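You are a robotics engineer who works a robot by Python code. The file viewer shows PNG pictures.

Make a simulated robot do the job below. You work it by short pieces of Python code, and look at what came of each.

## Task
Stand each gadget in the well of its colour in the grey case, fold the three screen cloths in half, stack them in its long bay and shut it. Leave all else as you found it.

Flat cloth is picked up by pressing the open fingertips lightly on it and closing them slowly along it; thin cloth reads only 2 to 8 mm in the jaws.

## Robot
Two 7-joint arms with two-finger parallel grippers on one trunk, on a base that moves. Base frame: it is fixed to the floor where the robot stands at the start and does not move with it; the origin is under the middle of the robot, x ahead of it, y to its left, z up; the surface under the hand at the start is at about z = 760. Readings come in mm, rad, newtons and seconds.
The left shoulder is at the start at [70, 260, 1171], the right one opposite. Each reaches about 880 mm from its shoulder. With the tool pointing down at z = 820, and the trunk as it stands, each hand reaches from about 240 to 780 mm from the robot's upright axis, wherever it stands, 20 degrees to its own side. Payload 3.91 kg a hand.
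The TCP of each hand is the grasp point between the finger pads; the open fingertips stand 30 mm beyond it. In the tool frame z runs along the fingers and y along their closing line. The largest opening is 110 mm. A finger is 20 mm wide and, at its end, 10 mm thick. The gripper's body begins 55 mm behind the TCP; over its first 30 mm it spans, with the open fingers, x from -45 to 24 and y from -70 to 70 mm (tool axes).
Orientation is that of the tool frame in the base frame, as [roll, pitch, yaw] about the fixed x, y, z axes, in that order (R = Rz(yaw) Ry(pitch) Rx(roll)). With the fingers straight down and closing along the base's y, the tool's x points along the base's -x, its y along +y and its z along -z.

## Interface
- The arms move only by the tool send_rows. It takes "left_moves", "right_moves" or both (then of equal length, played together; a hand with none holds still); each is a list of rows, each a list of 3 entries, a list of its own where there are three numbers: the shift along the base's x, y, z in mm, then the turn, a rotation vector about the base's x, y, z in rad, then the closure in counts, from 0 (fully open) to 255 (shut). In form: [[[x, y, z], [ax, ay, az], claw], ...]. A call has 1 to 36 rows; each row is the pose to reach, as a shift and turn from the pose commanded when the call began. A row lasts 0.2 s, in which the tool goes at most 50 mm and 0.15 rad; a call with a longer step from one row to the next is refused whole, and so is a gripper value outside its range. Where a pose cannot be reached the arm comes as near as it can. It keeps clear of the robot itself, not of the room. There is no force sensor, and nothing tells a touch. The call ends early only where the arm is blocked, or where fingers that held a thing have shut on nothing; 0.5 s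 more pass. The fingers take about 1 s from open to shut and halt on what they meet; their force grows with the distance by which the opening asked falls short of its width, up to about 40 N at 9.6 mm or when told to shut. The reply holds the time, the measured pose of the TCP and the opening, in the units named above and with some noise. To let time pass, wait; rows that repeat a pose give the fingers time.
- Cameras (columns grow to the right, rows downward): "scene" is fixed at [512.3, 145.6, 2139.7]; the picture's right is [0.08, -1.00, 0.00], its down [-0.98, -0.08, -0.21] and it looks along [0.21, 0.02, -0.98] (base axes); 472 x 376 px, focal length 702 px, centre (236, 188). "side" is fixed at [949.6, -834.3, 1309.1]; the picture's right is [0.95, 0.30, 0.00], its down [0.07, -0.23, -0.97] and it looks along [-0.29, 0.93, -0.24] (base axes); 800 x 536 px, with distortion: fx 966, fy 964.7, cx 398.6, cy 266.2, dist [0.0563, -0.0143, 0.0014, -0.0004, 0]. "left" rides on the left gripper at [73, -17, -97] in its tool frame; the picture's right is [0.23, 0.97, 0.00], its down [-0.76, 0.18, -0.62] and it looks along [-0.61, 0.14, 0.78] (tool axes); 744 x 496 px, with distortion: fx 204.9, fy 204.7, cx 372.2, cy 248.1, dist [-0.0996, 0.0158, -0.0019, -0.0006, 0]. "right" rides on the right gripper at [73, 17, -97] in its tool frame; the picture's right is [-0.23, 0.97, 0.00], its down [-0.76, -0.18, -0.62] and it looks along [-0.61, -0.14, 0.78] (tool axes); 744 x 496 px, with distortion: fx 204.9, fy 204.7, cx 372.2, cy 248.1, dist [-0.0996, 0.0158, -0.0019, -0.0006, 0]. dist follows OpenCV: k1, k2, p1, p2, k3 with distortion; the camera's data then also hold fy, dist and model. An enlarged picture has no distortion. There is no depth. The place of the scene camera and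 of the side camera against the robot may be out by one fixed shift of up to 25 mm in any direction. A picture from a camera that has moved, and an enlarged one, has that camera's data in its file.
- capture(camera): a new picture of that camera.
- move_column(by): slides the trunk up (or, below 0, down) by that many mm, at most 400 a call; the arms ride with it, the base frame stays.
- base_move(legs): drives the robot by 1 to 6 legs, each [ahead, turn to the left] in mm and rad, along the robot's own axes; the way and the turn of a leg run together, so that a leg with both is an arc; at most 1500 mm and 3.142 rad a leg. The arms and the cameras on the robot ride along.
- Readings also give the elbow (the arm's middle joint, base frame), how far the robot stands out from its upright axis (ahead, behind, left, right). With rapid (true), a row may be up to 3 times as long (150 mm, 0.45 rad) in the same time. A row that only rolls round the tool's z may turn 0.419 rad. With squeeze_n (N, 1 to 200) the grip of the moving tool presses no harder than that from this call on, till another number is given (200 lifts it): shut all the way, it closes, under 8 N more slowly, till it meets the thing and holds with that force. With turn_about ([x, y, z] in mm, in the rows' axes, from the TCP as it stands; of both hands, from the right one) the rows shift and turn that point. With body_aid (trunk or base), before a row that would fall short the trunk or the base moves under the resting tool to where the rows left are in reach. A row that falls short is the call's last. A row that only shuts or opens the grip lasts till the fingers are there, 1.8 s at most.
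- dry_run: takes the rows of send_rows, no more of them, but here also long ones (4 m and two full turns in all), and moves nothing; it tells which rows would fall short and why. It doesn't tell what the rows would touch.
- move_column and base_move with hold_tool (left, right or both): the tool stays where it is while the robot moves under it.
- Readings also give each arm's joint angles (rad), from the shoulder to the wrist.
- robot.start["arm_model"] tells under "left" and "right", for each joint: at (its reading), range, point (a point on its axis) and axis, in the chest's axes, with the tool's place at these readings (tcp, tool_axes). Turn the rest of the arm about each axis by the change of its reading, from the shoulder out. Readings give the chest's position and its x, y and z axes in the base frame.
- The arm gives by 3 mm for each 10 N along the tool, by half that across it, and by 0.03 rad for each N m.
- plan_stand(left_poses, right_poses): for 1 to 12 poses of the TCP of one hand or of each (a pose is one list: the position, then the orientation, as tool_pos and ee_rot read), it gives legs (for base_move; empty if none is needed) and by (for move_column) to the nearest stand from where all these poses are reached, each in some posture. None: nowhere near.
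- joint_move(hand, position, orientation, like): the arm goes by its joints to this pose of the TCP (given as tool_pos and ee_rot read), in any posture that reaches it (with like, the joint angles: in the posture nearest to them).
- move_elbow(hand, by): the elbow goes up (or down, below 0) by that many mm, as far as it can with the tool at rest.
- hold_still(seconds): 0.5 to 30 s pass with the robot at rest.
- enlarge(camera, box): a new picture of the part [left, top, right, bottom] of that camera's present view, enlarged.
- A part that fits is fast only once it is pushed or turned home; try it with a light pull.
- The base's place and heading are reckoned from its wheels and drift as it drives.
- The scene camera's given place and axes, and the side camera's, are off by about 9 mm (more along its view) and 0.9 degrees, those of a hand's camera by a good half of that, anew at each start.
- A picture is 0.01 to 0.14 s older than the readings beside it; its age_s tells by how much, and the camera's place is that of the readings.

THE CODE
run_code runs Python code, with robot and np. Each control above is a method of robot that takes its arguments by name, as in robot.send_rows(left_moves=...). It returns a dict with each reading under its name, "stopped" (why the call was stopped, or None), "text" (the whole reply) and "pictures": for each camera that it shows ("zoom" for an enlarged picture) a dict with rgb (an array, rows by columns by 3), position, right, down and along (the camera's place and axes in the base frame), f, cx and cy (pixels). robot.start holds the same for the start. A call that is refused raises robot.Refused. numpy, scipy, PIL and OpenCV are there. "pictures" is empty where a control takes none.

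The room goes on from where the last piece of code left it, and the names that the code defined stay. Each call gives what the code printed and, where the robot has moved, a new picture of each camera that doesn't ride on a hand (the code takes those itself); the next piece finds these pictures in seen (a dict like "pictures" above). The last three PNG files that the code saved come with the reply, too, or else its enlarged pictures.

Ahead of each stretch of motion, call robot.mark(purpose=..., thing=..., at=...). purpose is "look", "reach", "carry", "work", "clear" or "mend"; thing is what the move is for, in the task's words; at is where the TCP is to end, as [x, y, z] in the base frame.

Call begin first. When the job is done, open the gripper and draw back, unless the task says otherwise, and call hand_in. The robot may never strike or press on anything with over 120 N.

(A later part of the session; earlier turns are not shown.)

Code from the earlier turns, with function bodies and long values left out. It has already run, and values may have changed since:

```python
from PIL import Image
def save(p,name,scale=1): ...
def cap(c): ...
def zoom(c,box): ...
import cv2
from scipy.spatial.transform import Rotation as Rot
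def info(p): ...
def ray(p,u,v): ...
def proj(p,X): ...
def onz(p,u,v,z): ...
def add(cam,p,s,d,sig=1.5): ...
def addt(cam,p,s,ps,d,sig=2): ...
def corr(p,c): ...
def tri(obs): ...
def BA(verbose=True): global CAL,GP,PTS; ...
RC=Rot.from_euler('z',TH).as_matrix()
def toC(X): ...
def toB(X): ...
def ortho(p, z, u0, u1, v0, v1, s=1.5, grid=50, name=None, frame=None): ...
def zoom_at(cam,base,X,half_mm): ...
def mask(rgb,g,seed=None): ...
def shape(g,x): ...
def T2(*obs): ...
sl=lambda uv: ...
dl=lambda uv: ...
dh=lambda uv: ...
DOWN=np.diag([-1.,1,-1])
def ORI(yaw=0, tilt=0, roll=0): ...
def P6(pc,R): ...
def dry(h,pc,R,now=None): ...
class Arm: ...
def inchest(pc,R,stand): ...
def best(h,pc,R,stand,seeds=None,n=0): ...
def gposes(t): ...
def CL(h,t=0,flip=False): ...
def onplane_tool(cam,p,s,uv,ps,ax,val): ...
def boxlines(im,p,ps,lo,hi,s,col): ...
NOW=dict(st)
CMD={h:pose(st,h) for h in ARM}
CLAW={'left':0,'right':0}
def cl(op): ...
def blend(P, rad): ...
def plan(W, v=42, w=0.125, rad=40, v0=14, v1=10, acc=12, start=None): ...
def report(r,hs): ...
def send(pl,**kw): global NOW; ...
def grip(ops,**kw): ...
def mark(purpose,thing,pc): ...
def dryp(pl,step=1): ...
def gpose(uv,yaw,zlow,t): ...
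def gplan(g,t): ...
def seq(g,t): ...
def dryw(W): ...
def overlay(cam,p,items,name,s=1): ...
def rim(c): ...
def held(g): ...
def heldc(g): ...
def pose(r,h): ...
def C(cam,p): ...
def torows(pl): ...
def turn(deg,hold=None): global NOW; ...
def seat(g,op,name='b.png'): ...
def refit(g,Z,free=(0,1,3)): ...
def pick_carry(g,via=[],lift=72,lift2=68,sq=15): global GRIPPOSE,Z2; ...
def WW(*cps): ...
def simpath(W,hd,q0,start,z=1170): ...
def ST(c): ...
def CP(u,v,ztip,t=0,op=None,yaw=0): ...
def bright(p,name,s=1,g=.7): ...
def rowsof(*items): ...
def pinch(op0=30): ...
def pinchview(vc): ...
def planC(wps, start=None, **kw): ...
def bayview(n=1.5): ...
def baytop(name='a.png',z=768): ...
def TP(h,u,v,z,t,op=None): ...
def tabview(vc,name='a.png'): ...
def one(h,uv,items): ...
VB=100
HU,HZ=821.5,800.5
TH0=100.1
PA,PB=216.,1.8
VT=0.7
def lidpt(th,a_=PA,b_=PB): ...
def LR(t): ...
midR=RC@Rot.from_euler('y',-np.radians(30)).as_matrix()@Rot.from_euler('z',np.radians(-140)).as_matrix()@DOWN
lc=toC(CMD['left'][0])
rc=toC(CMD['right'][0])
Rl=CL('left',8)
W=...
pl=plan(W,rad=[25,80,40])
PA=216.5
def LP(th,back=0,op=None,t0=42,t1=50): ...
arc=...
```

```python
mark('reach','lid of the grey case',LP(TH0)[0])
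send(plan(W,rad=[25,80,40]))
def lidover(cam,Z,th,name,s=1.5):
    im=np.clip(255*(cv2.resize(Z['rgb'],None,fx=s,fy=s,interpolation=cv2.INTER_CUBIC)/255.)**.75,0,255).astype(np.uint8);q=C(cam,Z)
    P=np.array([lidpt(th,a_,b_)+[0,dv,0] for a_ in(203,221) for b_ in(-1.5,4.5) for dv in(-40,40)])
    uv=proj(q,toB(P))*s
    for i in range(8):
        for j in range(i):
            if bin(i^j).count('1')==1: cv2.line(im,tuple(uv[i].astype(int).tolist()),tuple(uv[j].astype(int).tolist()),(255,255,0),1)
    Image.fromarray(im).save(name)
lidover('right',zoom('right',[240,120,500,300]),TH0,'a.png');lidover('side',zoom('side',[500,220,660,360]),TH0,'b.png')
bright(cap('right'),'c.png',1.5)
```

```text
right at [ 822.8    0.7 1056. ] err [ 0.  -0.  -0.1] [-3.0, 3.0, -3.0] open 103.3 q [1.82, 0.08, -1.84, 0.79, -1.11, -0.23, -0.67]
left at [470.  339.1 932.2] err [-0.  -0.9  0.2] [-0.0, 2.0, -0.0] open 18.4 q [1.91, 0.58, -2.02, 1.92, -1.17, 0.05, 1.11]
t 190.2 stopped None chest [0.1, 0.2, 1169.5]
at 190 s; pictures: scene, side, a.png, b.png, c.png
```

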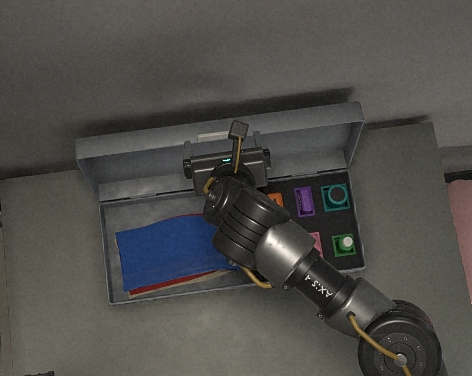

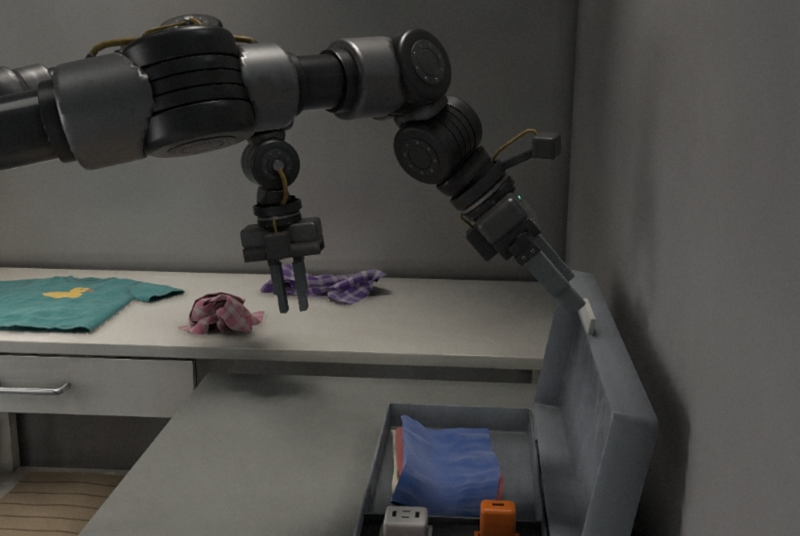

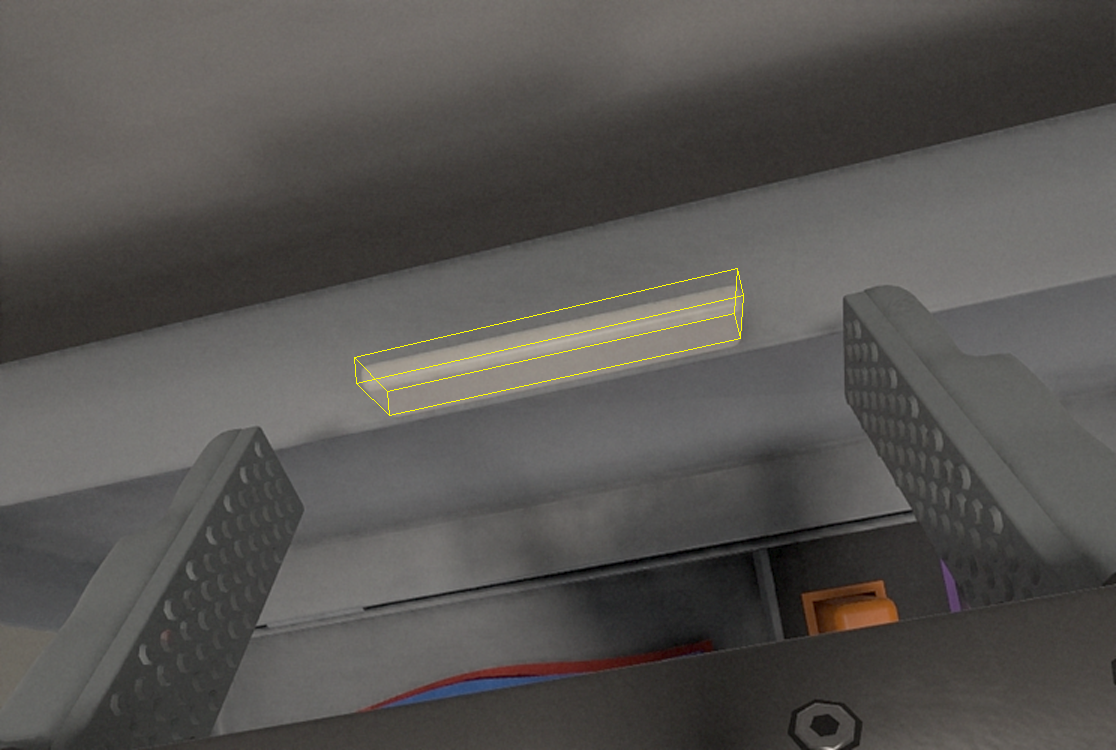

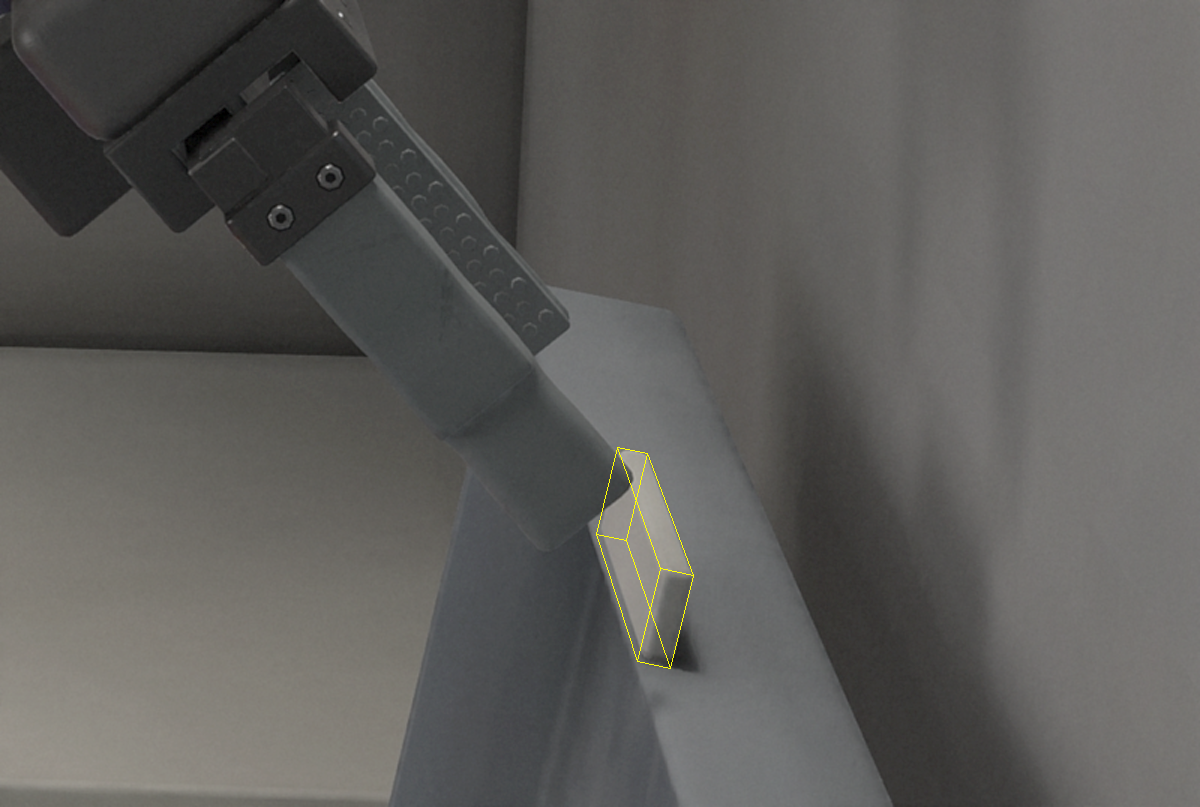

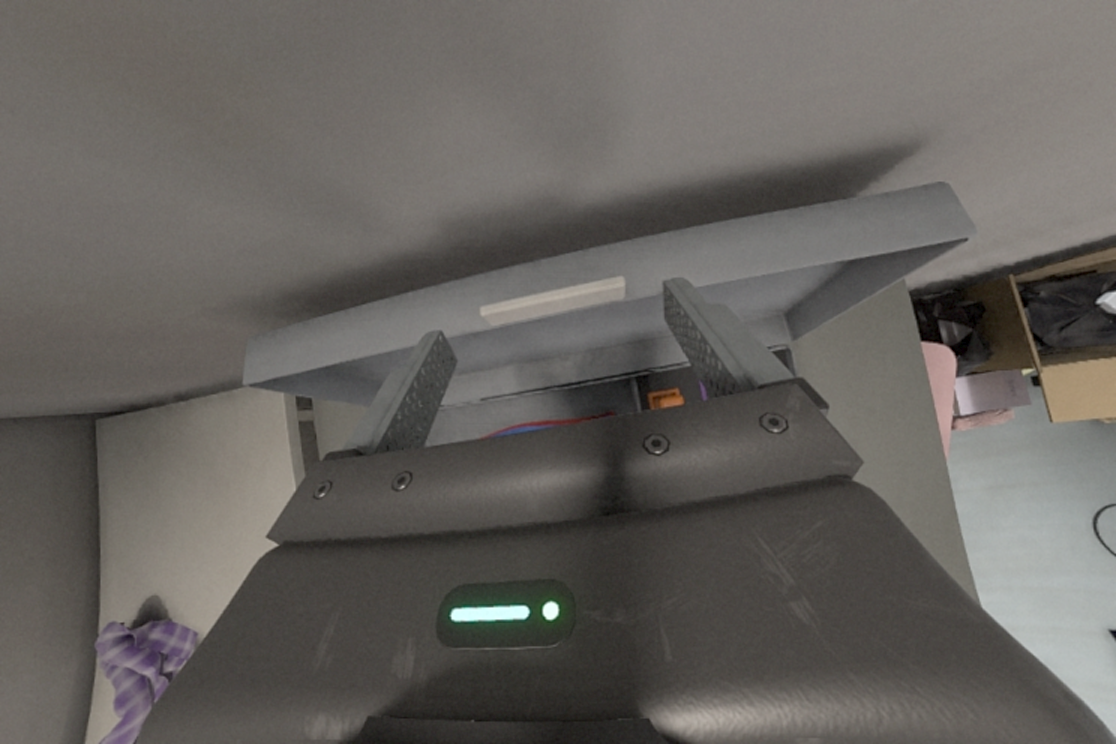

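```python
Zs=zoom('side',[370,400,540,536]);bright(Zs,'a.png',1.5);Zt=baytop('b.png',778)
LL=cap('left');bright(LL,'c.png',1.8)
```

```text
at 190 s; pictures: a.png, b.png, c.png
```

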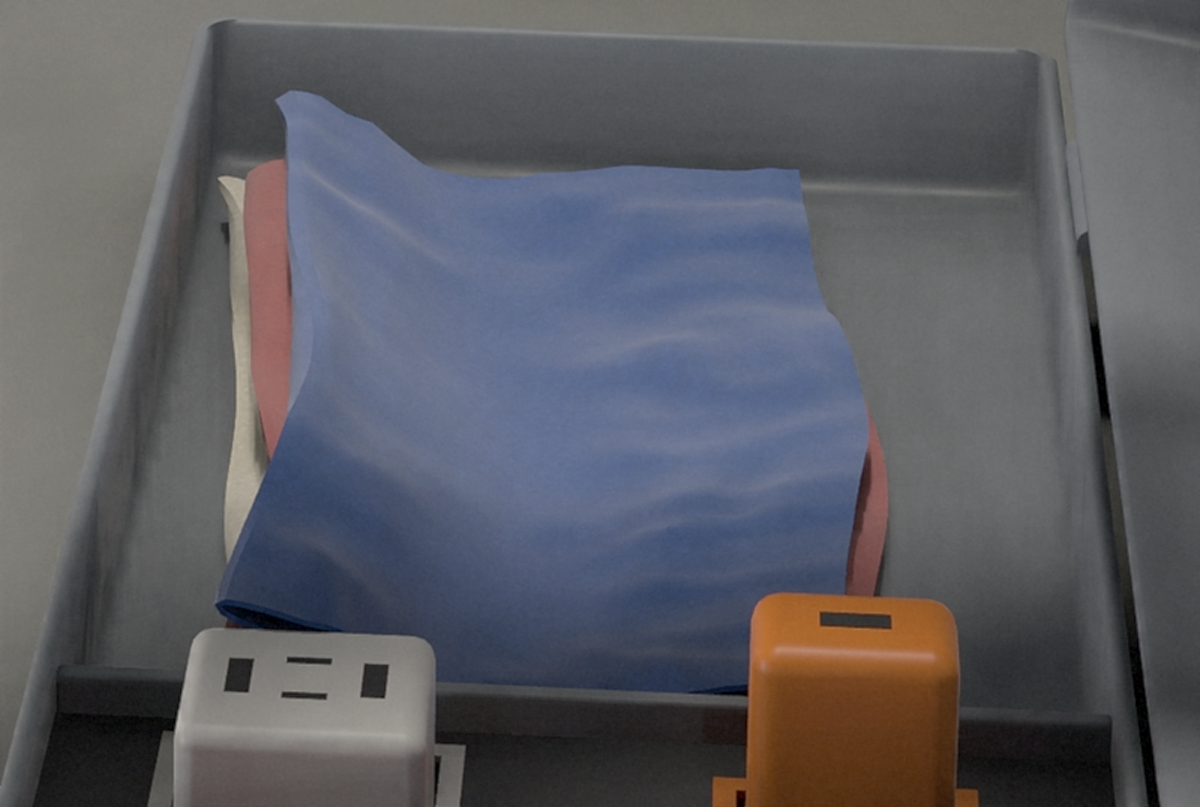

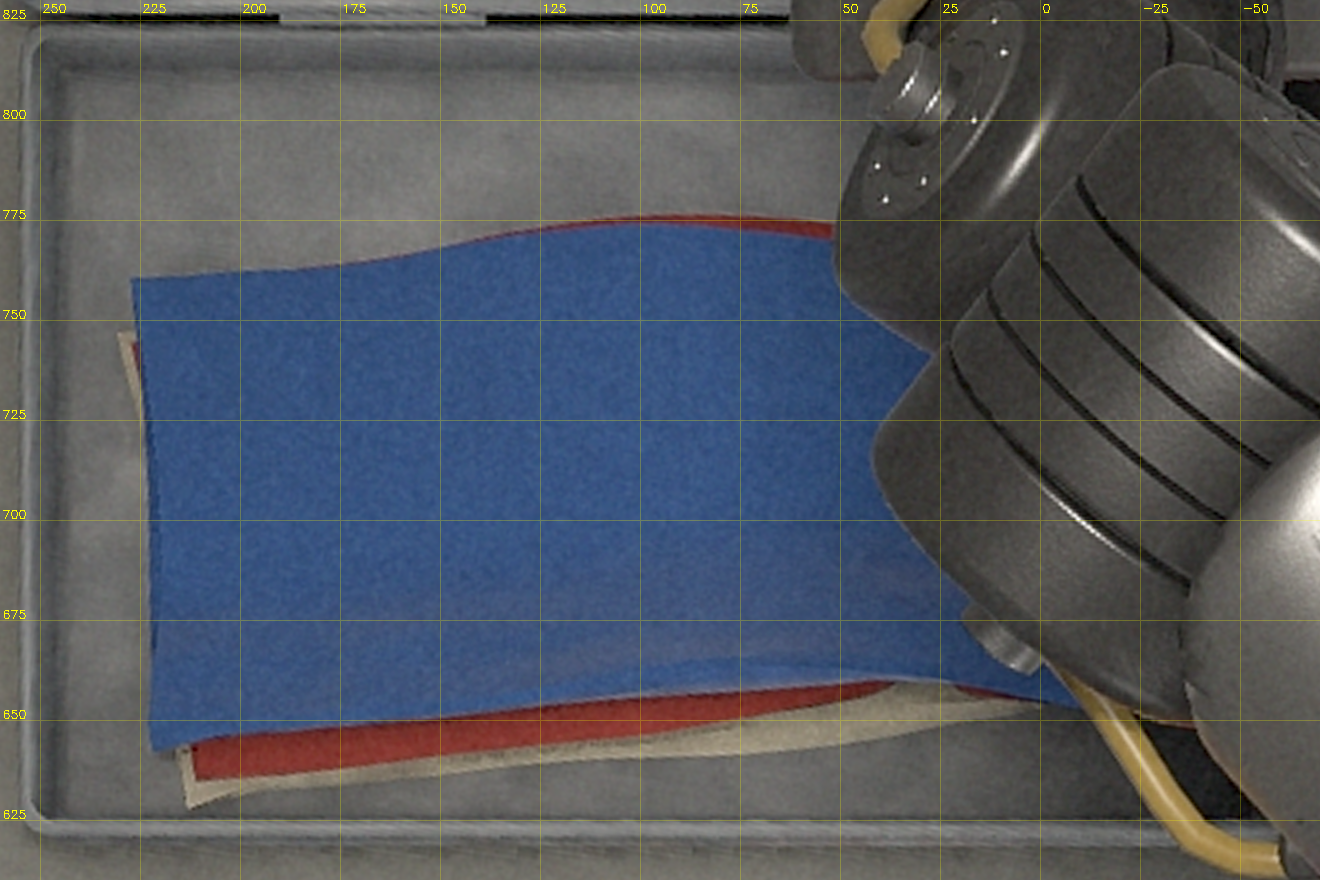

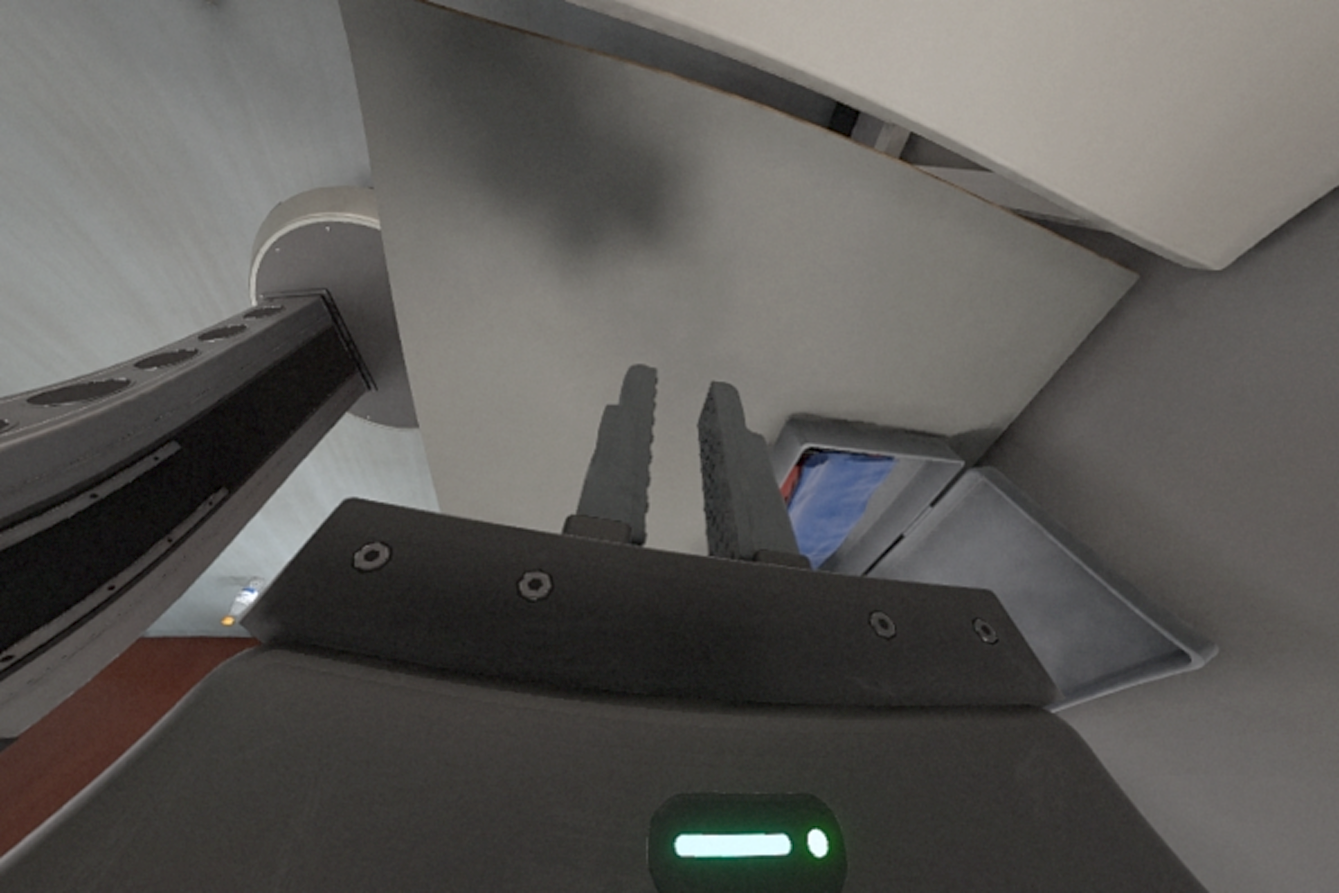

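```python
q=C('side',Zs)
for n,uv,v_ in(('orange',(855,620),-88.7),('white',(309,678),-88.8)):
    d=toC(ray(q,uv[0]/1.5,uv[1]/1.5));o=toC(q['position']);print(n,o+d*(v_-o[1])/d[1])
send(plan({'right':[LP(TH0)]},v=16,v1=4))
grip({'right':0},squeeze_n=25)
assert 74<NOW['right_opening']<84
def arcrows(ths): return {'right':[(toB(LP(t)[0]),LP(t)[1],CLAW['right']) for t in ths]}
mark('work','shut the lid of the grey case',LP(0)[0])
send(arcrows([98.5,95.5,91.5,86.5,81,75.5,71,68]))
lidover('right',zoom('right',[240,120,500,300]),68,'a.png');lidover('side',zoom('side',[430,220,640,380]),68,'b.png')
```

```text
orange [768.4 -88.7 829. ]
white [672.7 -88.8 812.9]
right at [ 846.3    0.1 1030.4] err [ 0.1 -0.6  0.3] [-2.0, 4.0, -4.0] open 103.3 q [1.75, 0.01, -1.89, 0.57, -1.03, -0.16, -0.78]
t 191.2 stopped None chest [0.0, 0.1, 1169.5]
right at [ 846.2   -0.  1030.2] err [ 0.  -0.7  0.1] [1.0, 2.0, -2.0] open 79.9 q [1.75, 0.01, -1.89, 0.58, -1.03, -0.16, -0.77]
t 192.6 stopped None chest [0.1, 0.0, 1169.5]
right at [ 726.9    0.6 1017.5] err [ 0.6 -0.1 -0.4] [4.0, -11.0, -2.0] open 79.7 q [1.83, 0.23, -1.84, 1.44, -1.26, -0.5, -0.19]
t 194.7 stopped None chest [0.6, 0.6, 1168.8]
at 195 s; pictures: scene, side, a.png, b.png
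```

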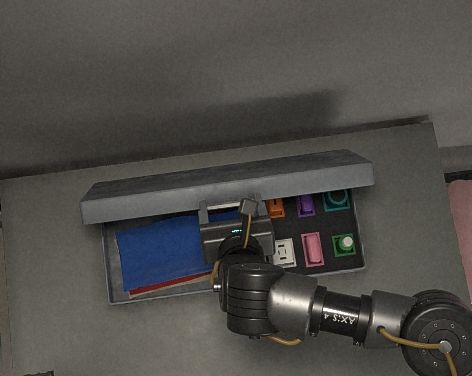

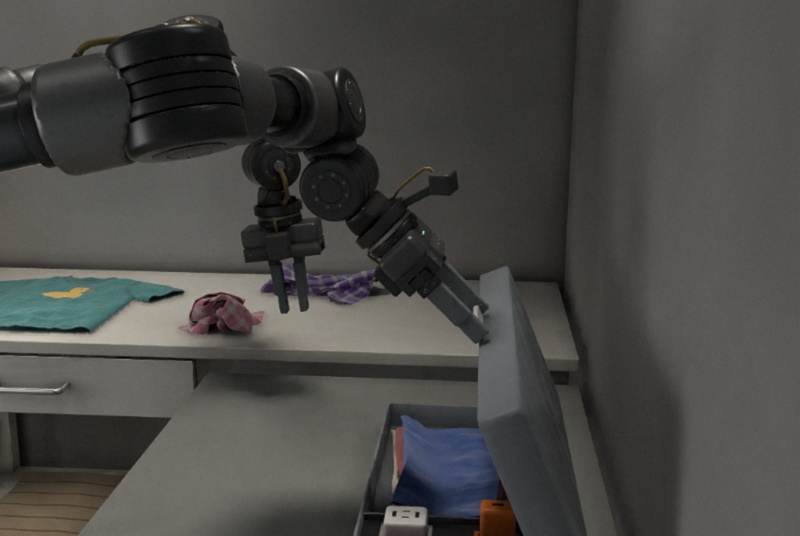

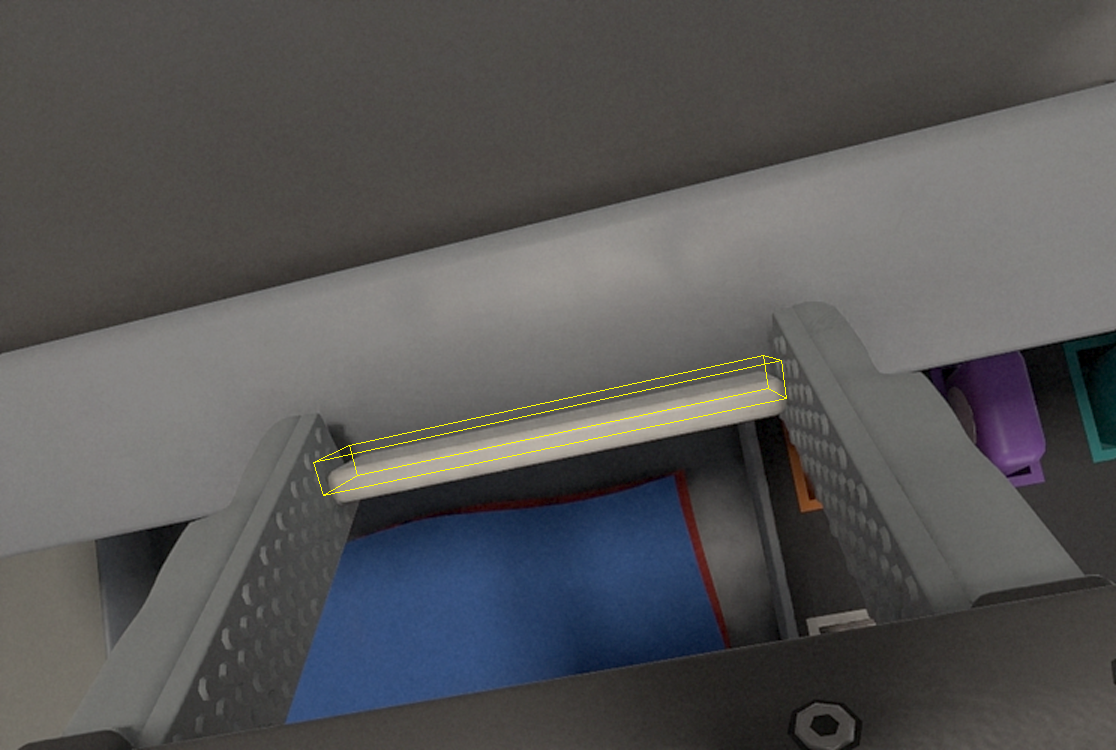

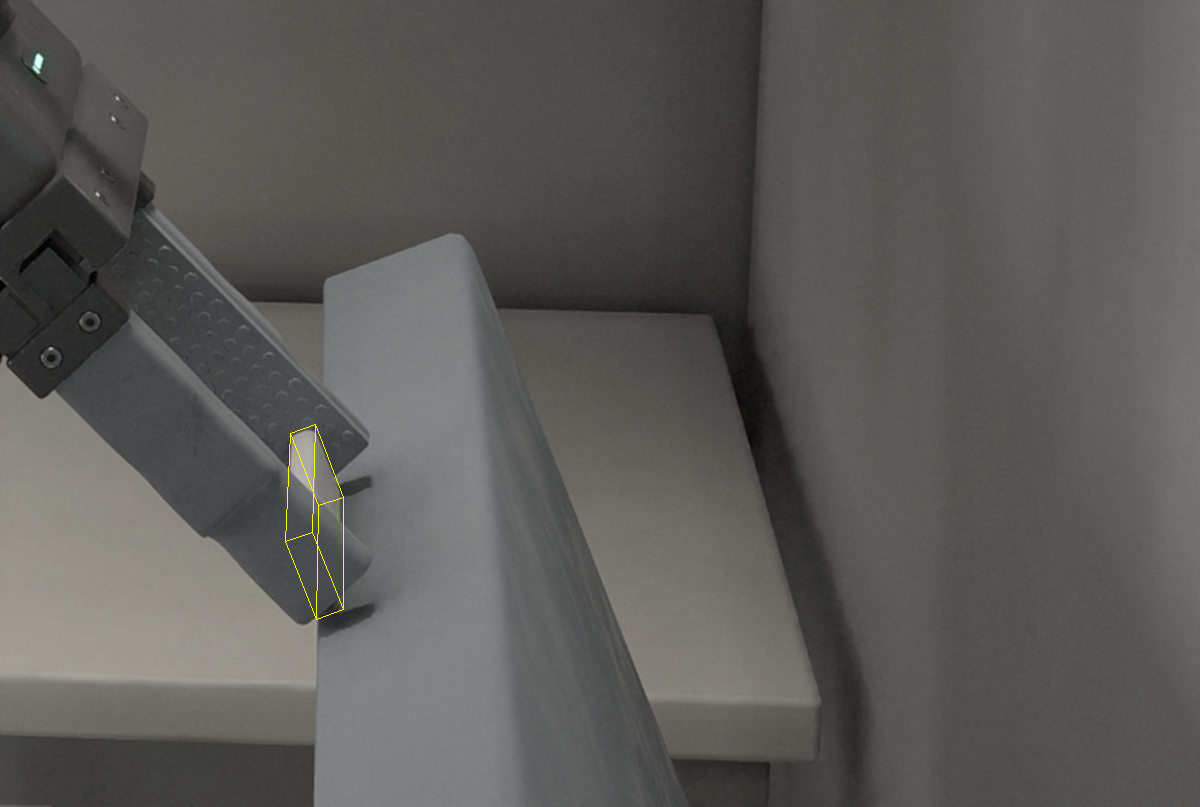

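```python
send(arcrows([65.5,61,55,48.5,42,35.5,29,23,17.5,13,9,6,3.8,2.2,1.0,0.2]))
lidover('right',zoom('right',[240,120,500,300]),0,'a.png');bright(zoom('side',[300,340,580,536]),'b.png',1.5);bright(zoom('left',[420,210,570,310]),'c.png',1.5)
```

```text
right at [589.7   0.9 820.3] err [1.9 0.2 2.8] [6.0, -12.0, -1.0] open 79.9 q [1.62, -0.04, -2.32, 1.78, -1.3, -0.88, 0.64]
t 198.4 stopped None chest [-0.2, 0.7, 1169.9]
at 198 s; pictures: scene, side, a.png, b.png, c.png
```

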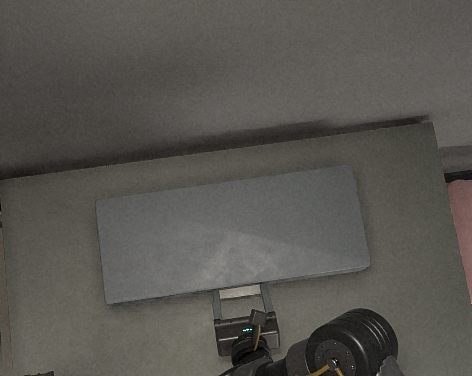

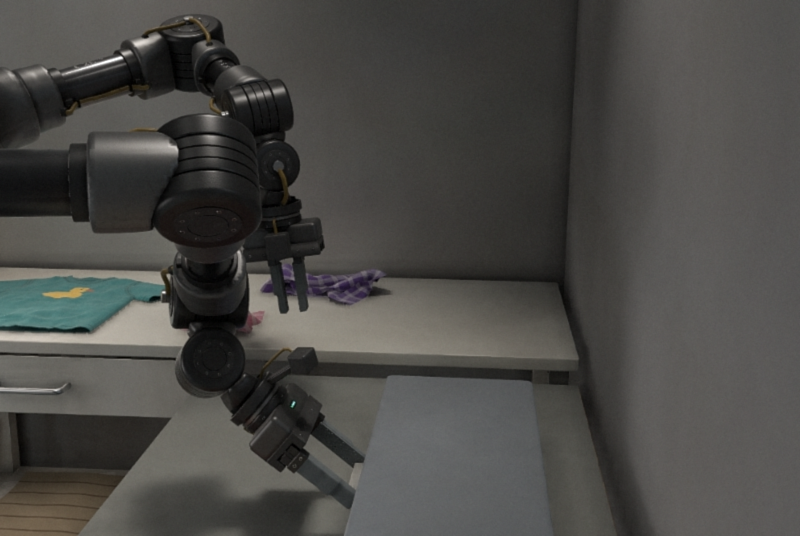

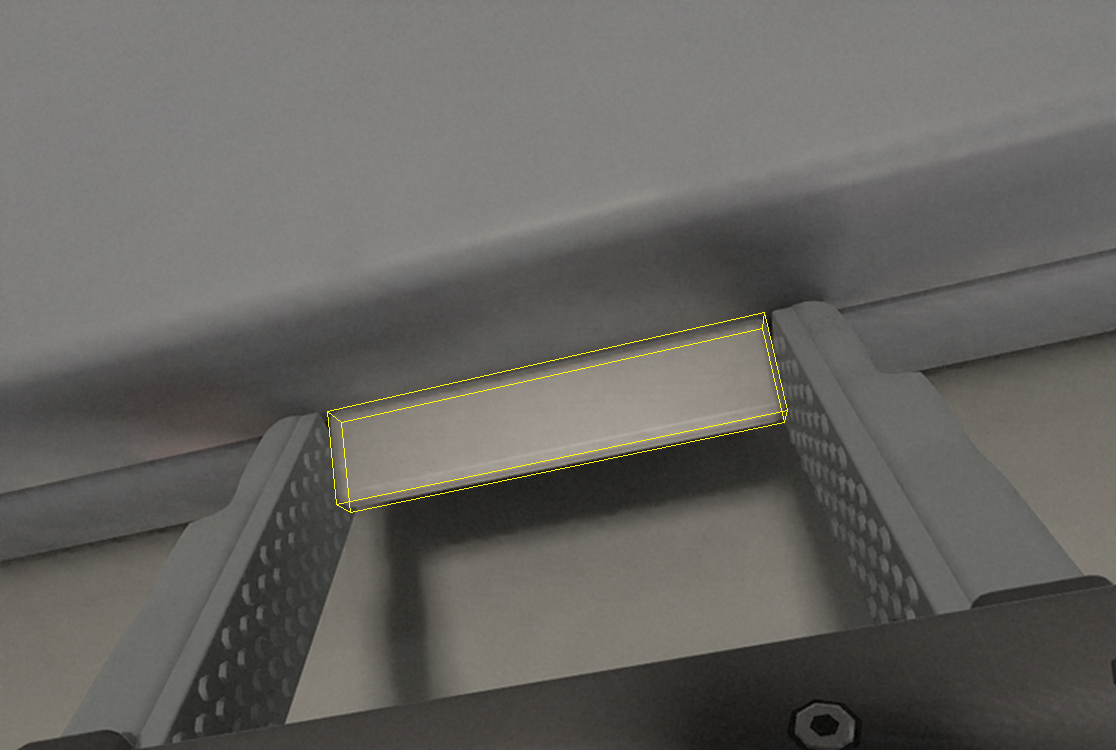

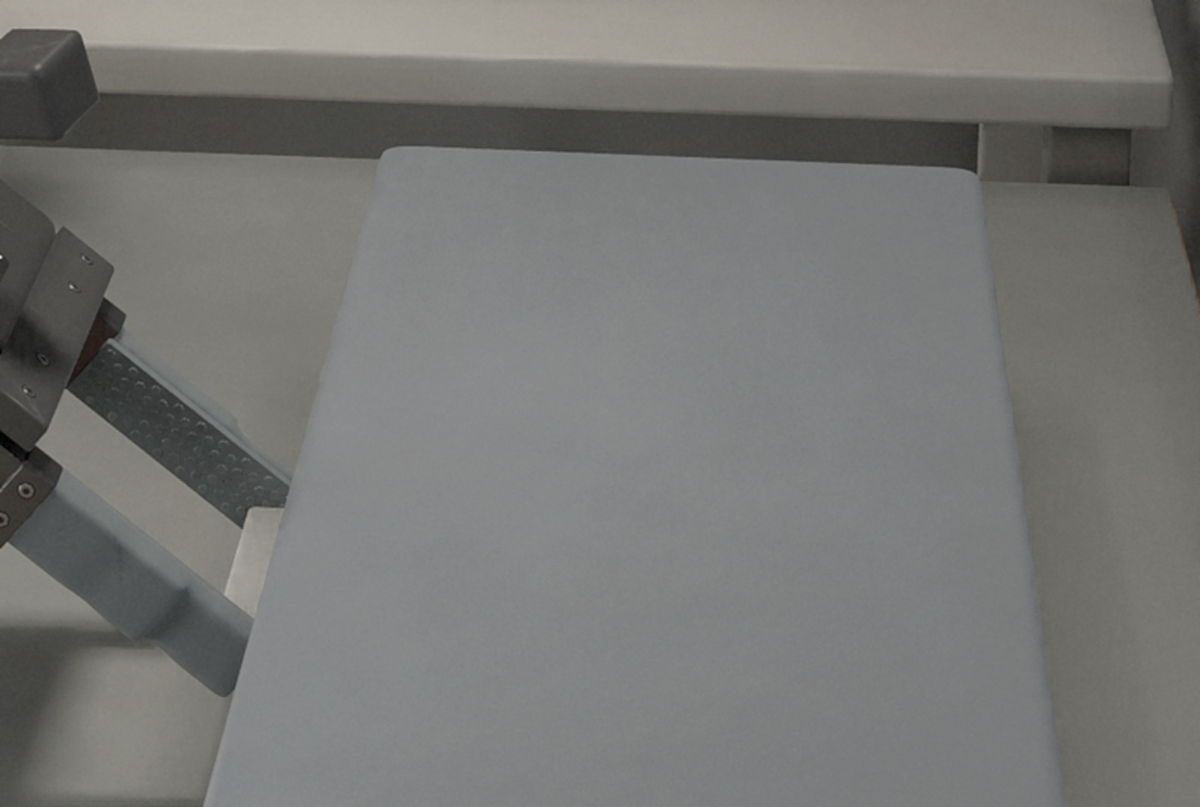

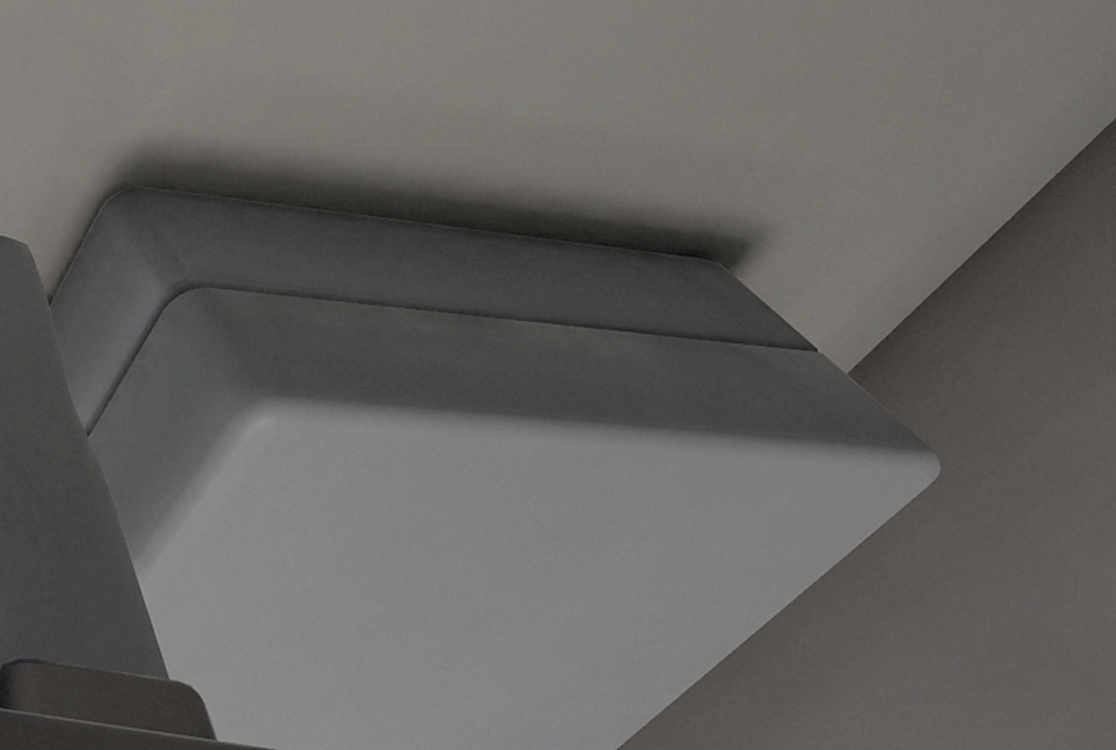

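```python
p0=toC(CMD['right'][0]);endp=p0+[-75,-25,115]
W={'right':[(p0+[-26,0,24],LR(48),None),(endp,LR(35),110)],'left':[(toC(CMD['left'][0]),CMD['left'][1],45),(toC(CMD['left'][0]),CMD['left'][1],110)]}
t_=dryw(W);print(t_);assert 'short' not in t_
mark('clear','lid of the grey case',endp)
grip({'right':102})
send(plan(W,rad=[18],v=32))
bright(zoom('left',[420,210,570,310]),'a.png',1.5);bright(cap('right'),'b.png',1.5)
S9=cap('scene');ortho(C('scene',S9),836,500,1000,-400,500,1.6,name='c.png');
```

```text
every row is in reach
right at [587.2   0.  817.2] err [-0.6 -0.7 -0.3] [-3.0, -2.0, -1.0] open 101.9 q [1.62, -0.04, -2.32, 1.78, -1.3, -0.87, 0.63]
t 199.2 stopped None chest [0.1, 0.2, 1169.8]
right at [512.8 -25.  932.7] err [-0.  -0.7  0.2] [2.0, -2.0, 0.0] open 109.8 q [1.99, 0.05, -2.17, 2.21, -1.27, -0.44, 0.76]
left at [470.5 339.6 932.1] err [ 0.5 -0.4  0.1] [-1.0, 3.0, -0.0] open 109.6 q [1.92, 0.57, -2.04, 1.92, -1.16, 0.06, 1.11]
t 201.1 stopped None chest [0.2, 0.1, 1169.6]
at 201 s; pictures: scene, side, a.png, b.png, c.png
```

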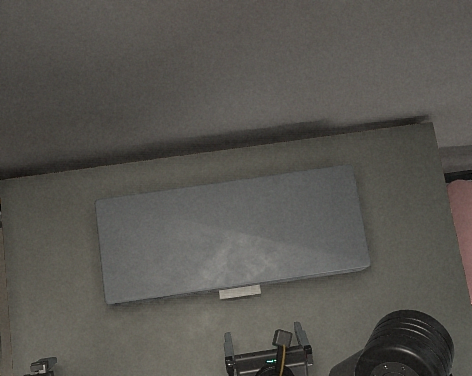

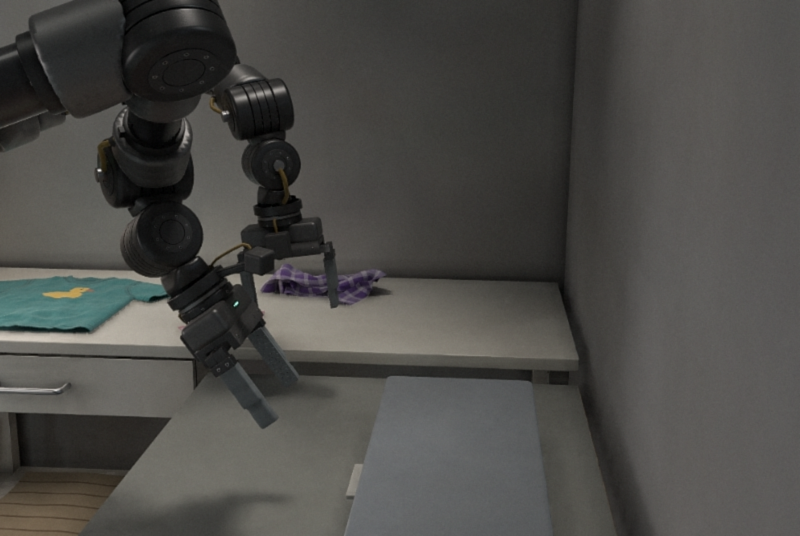

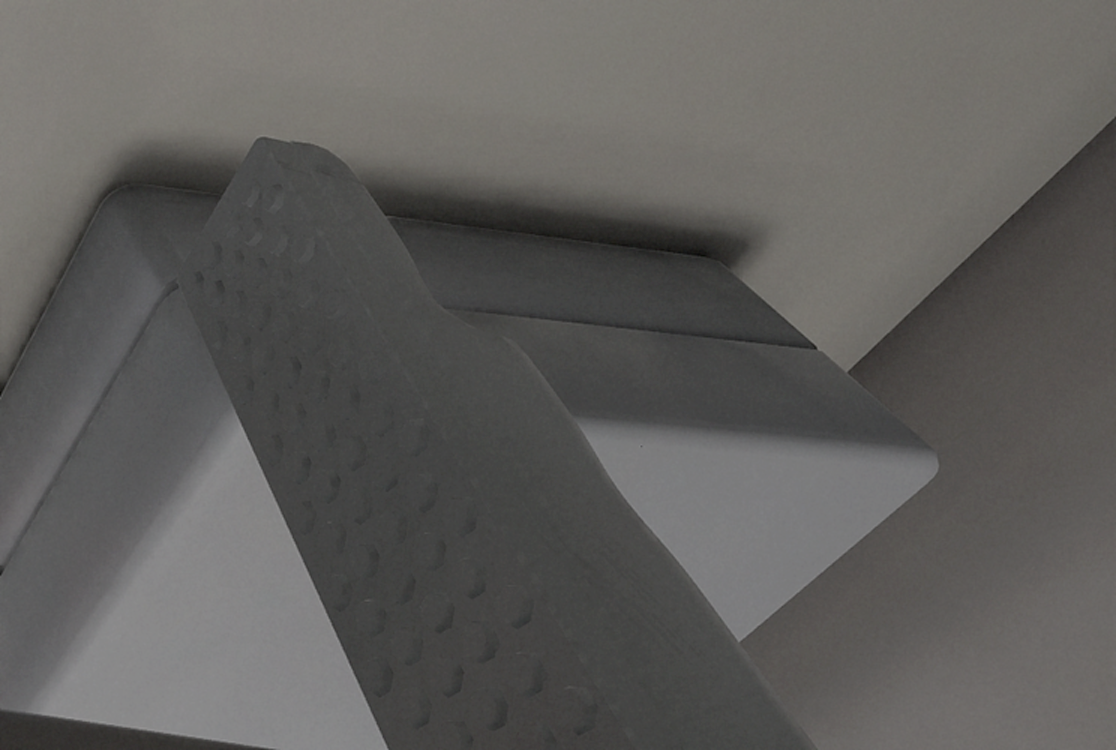

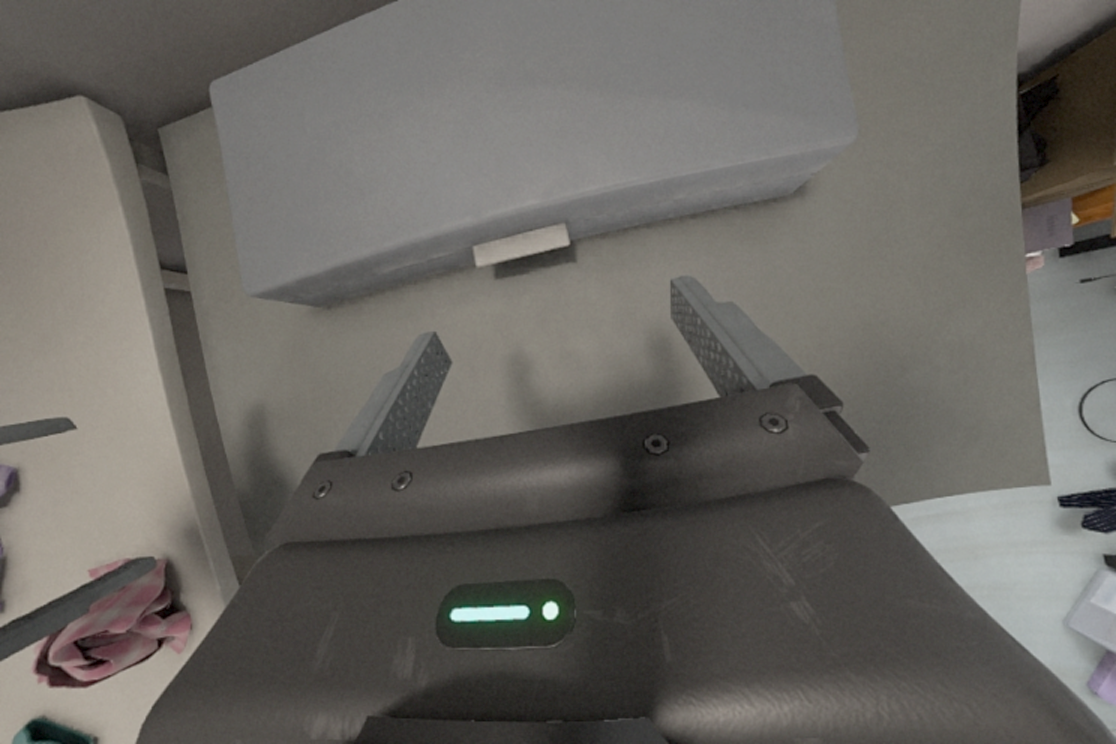

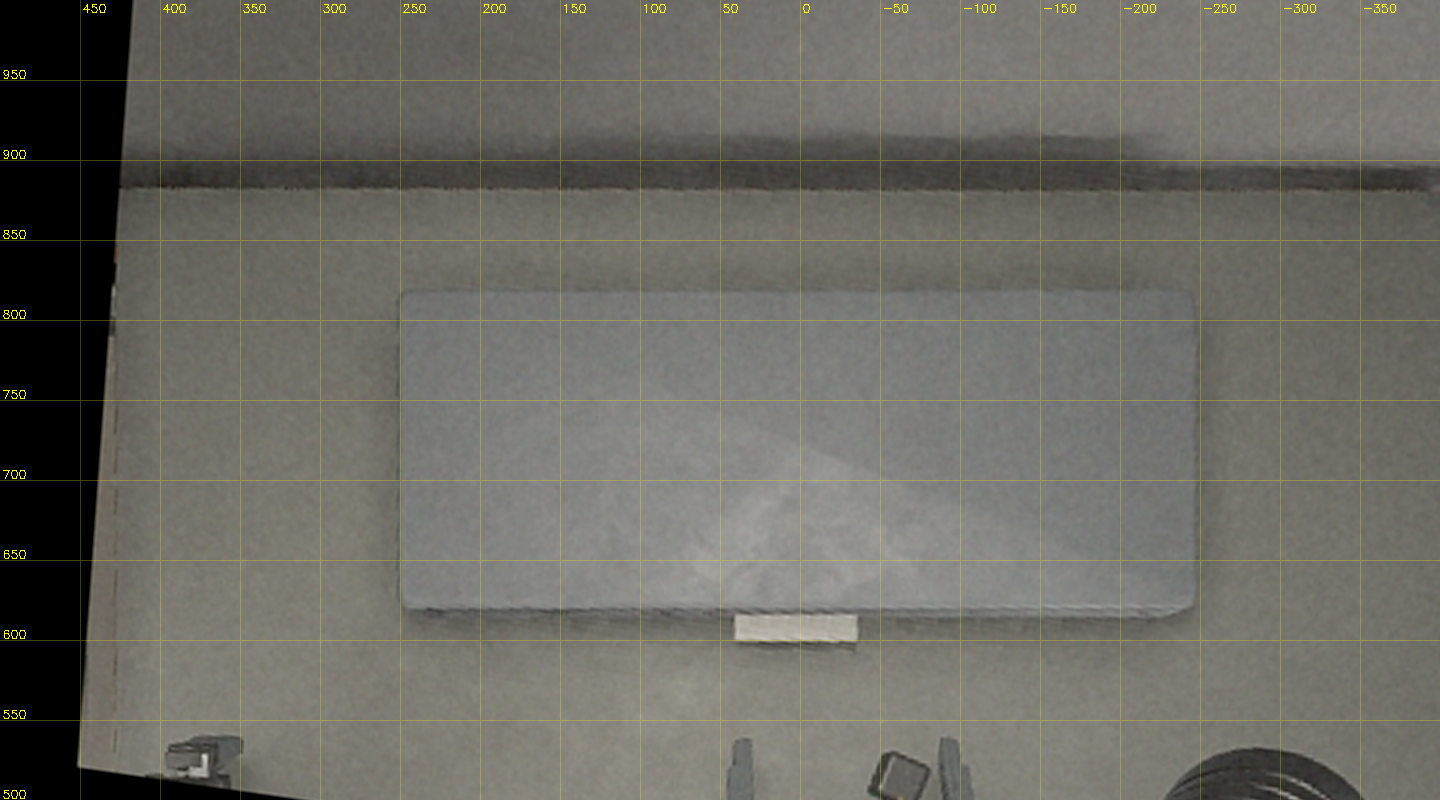

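Request:
hand_in()

```text
Handed in.
```

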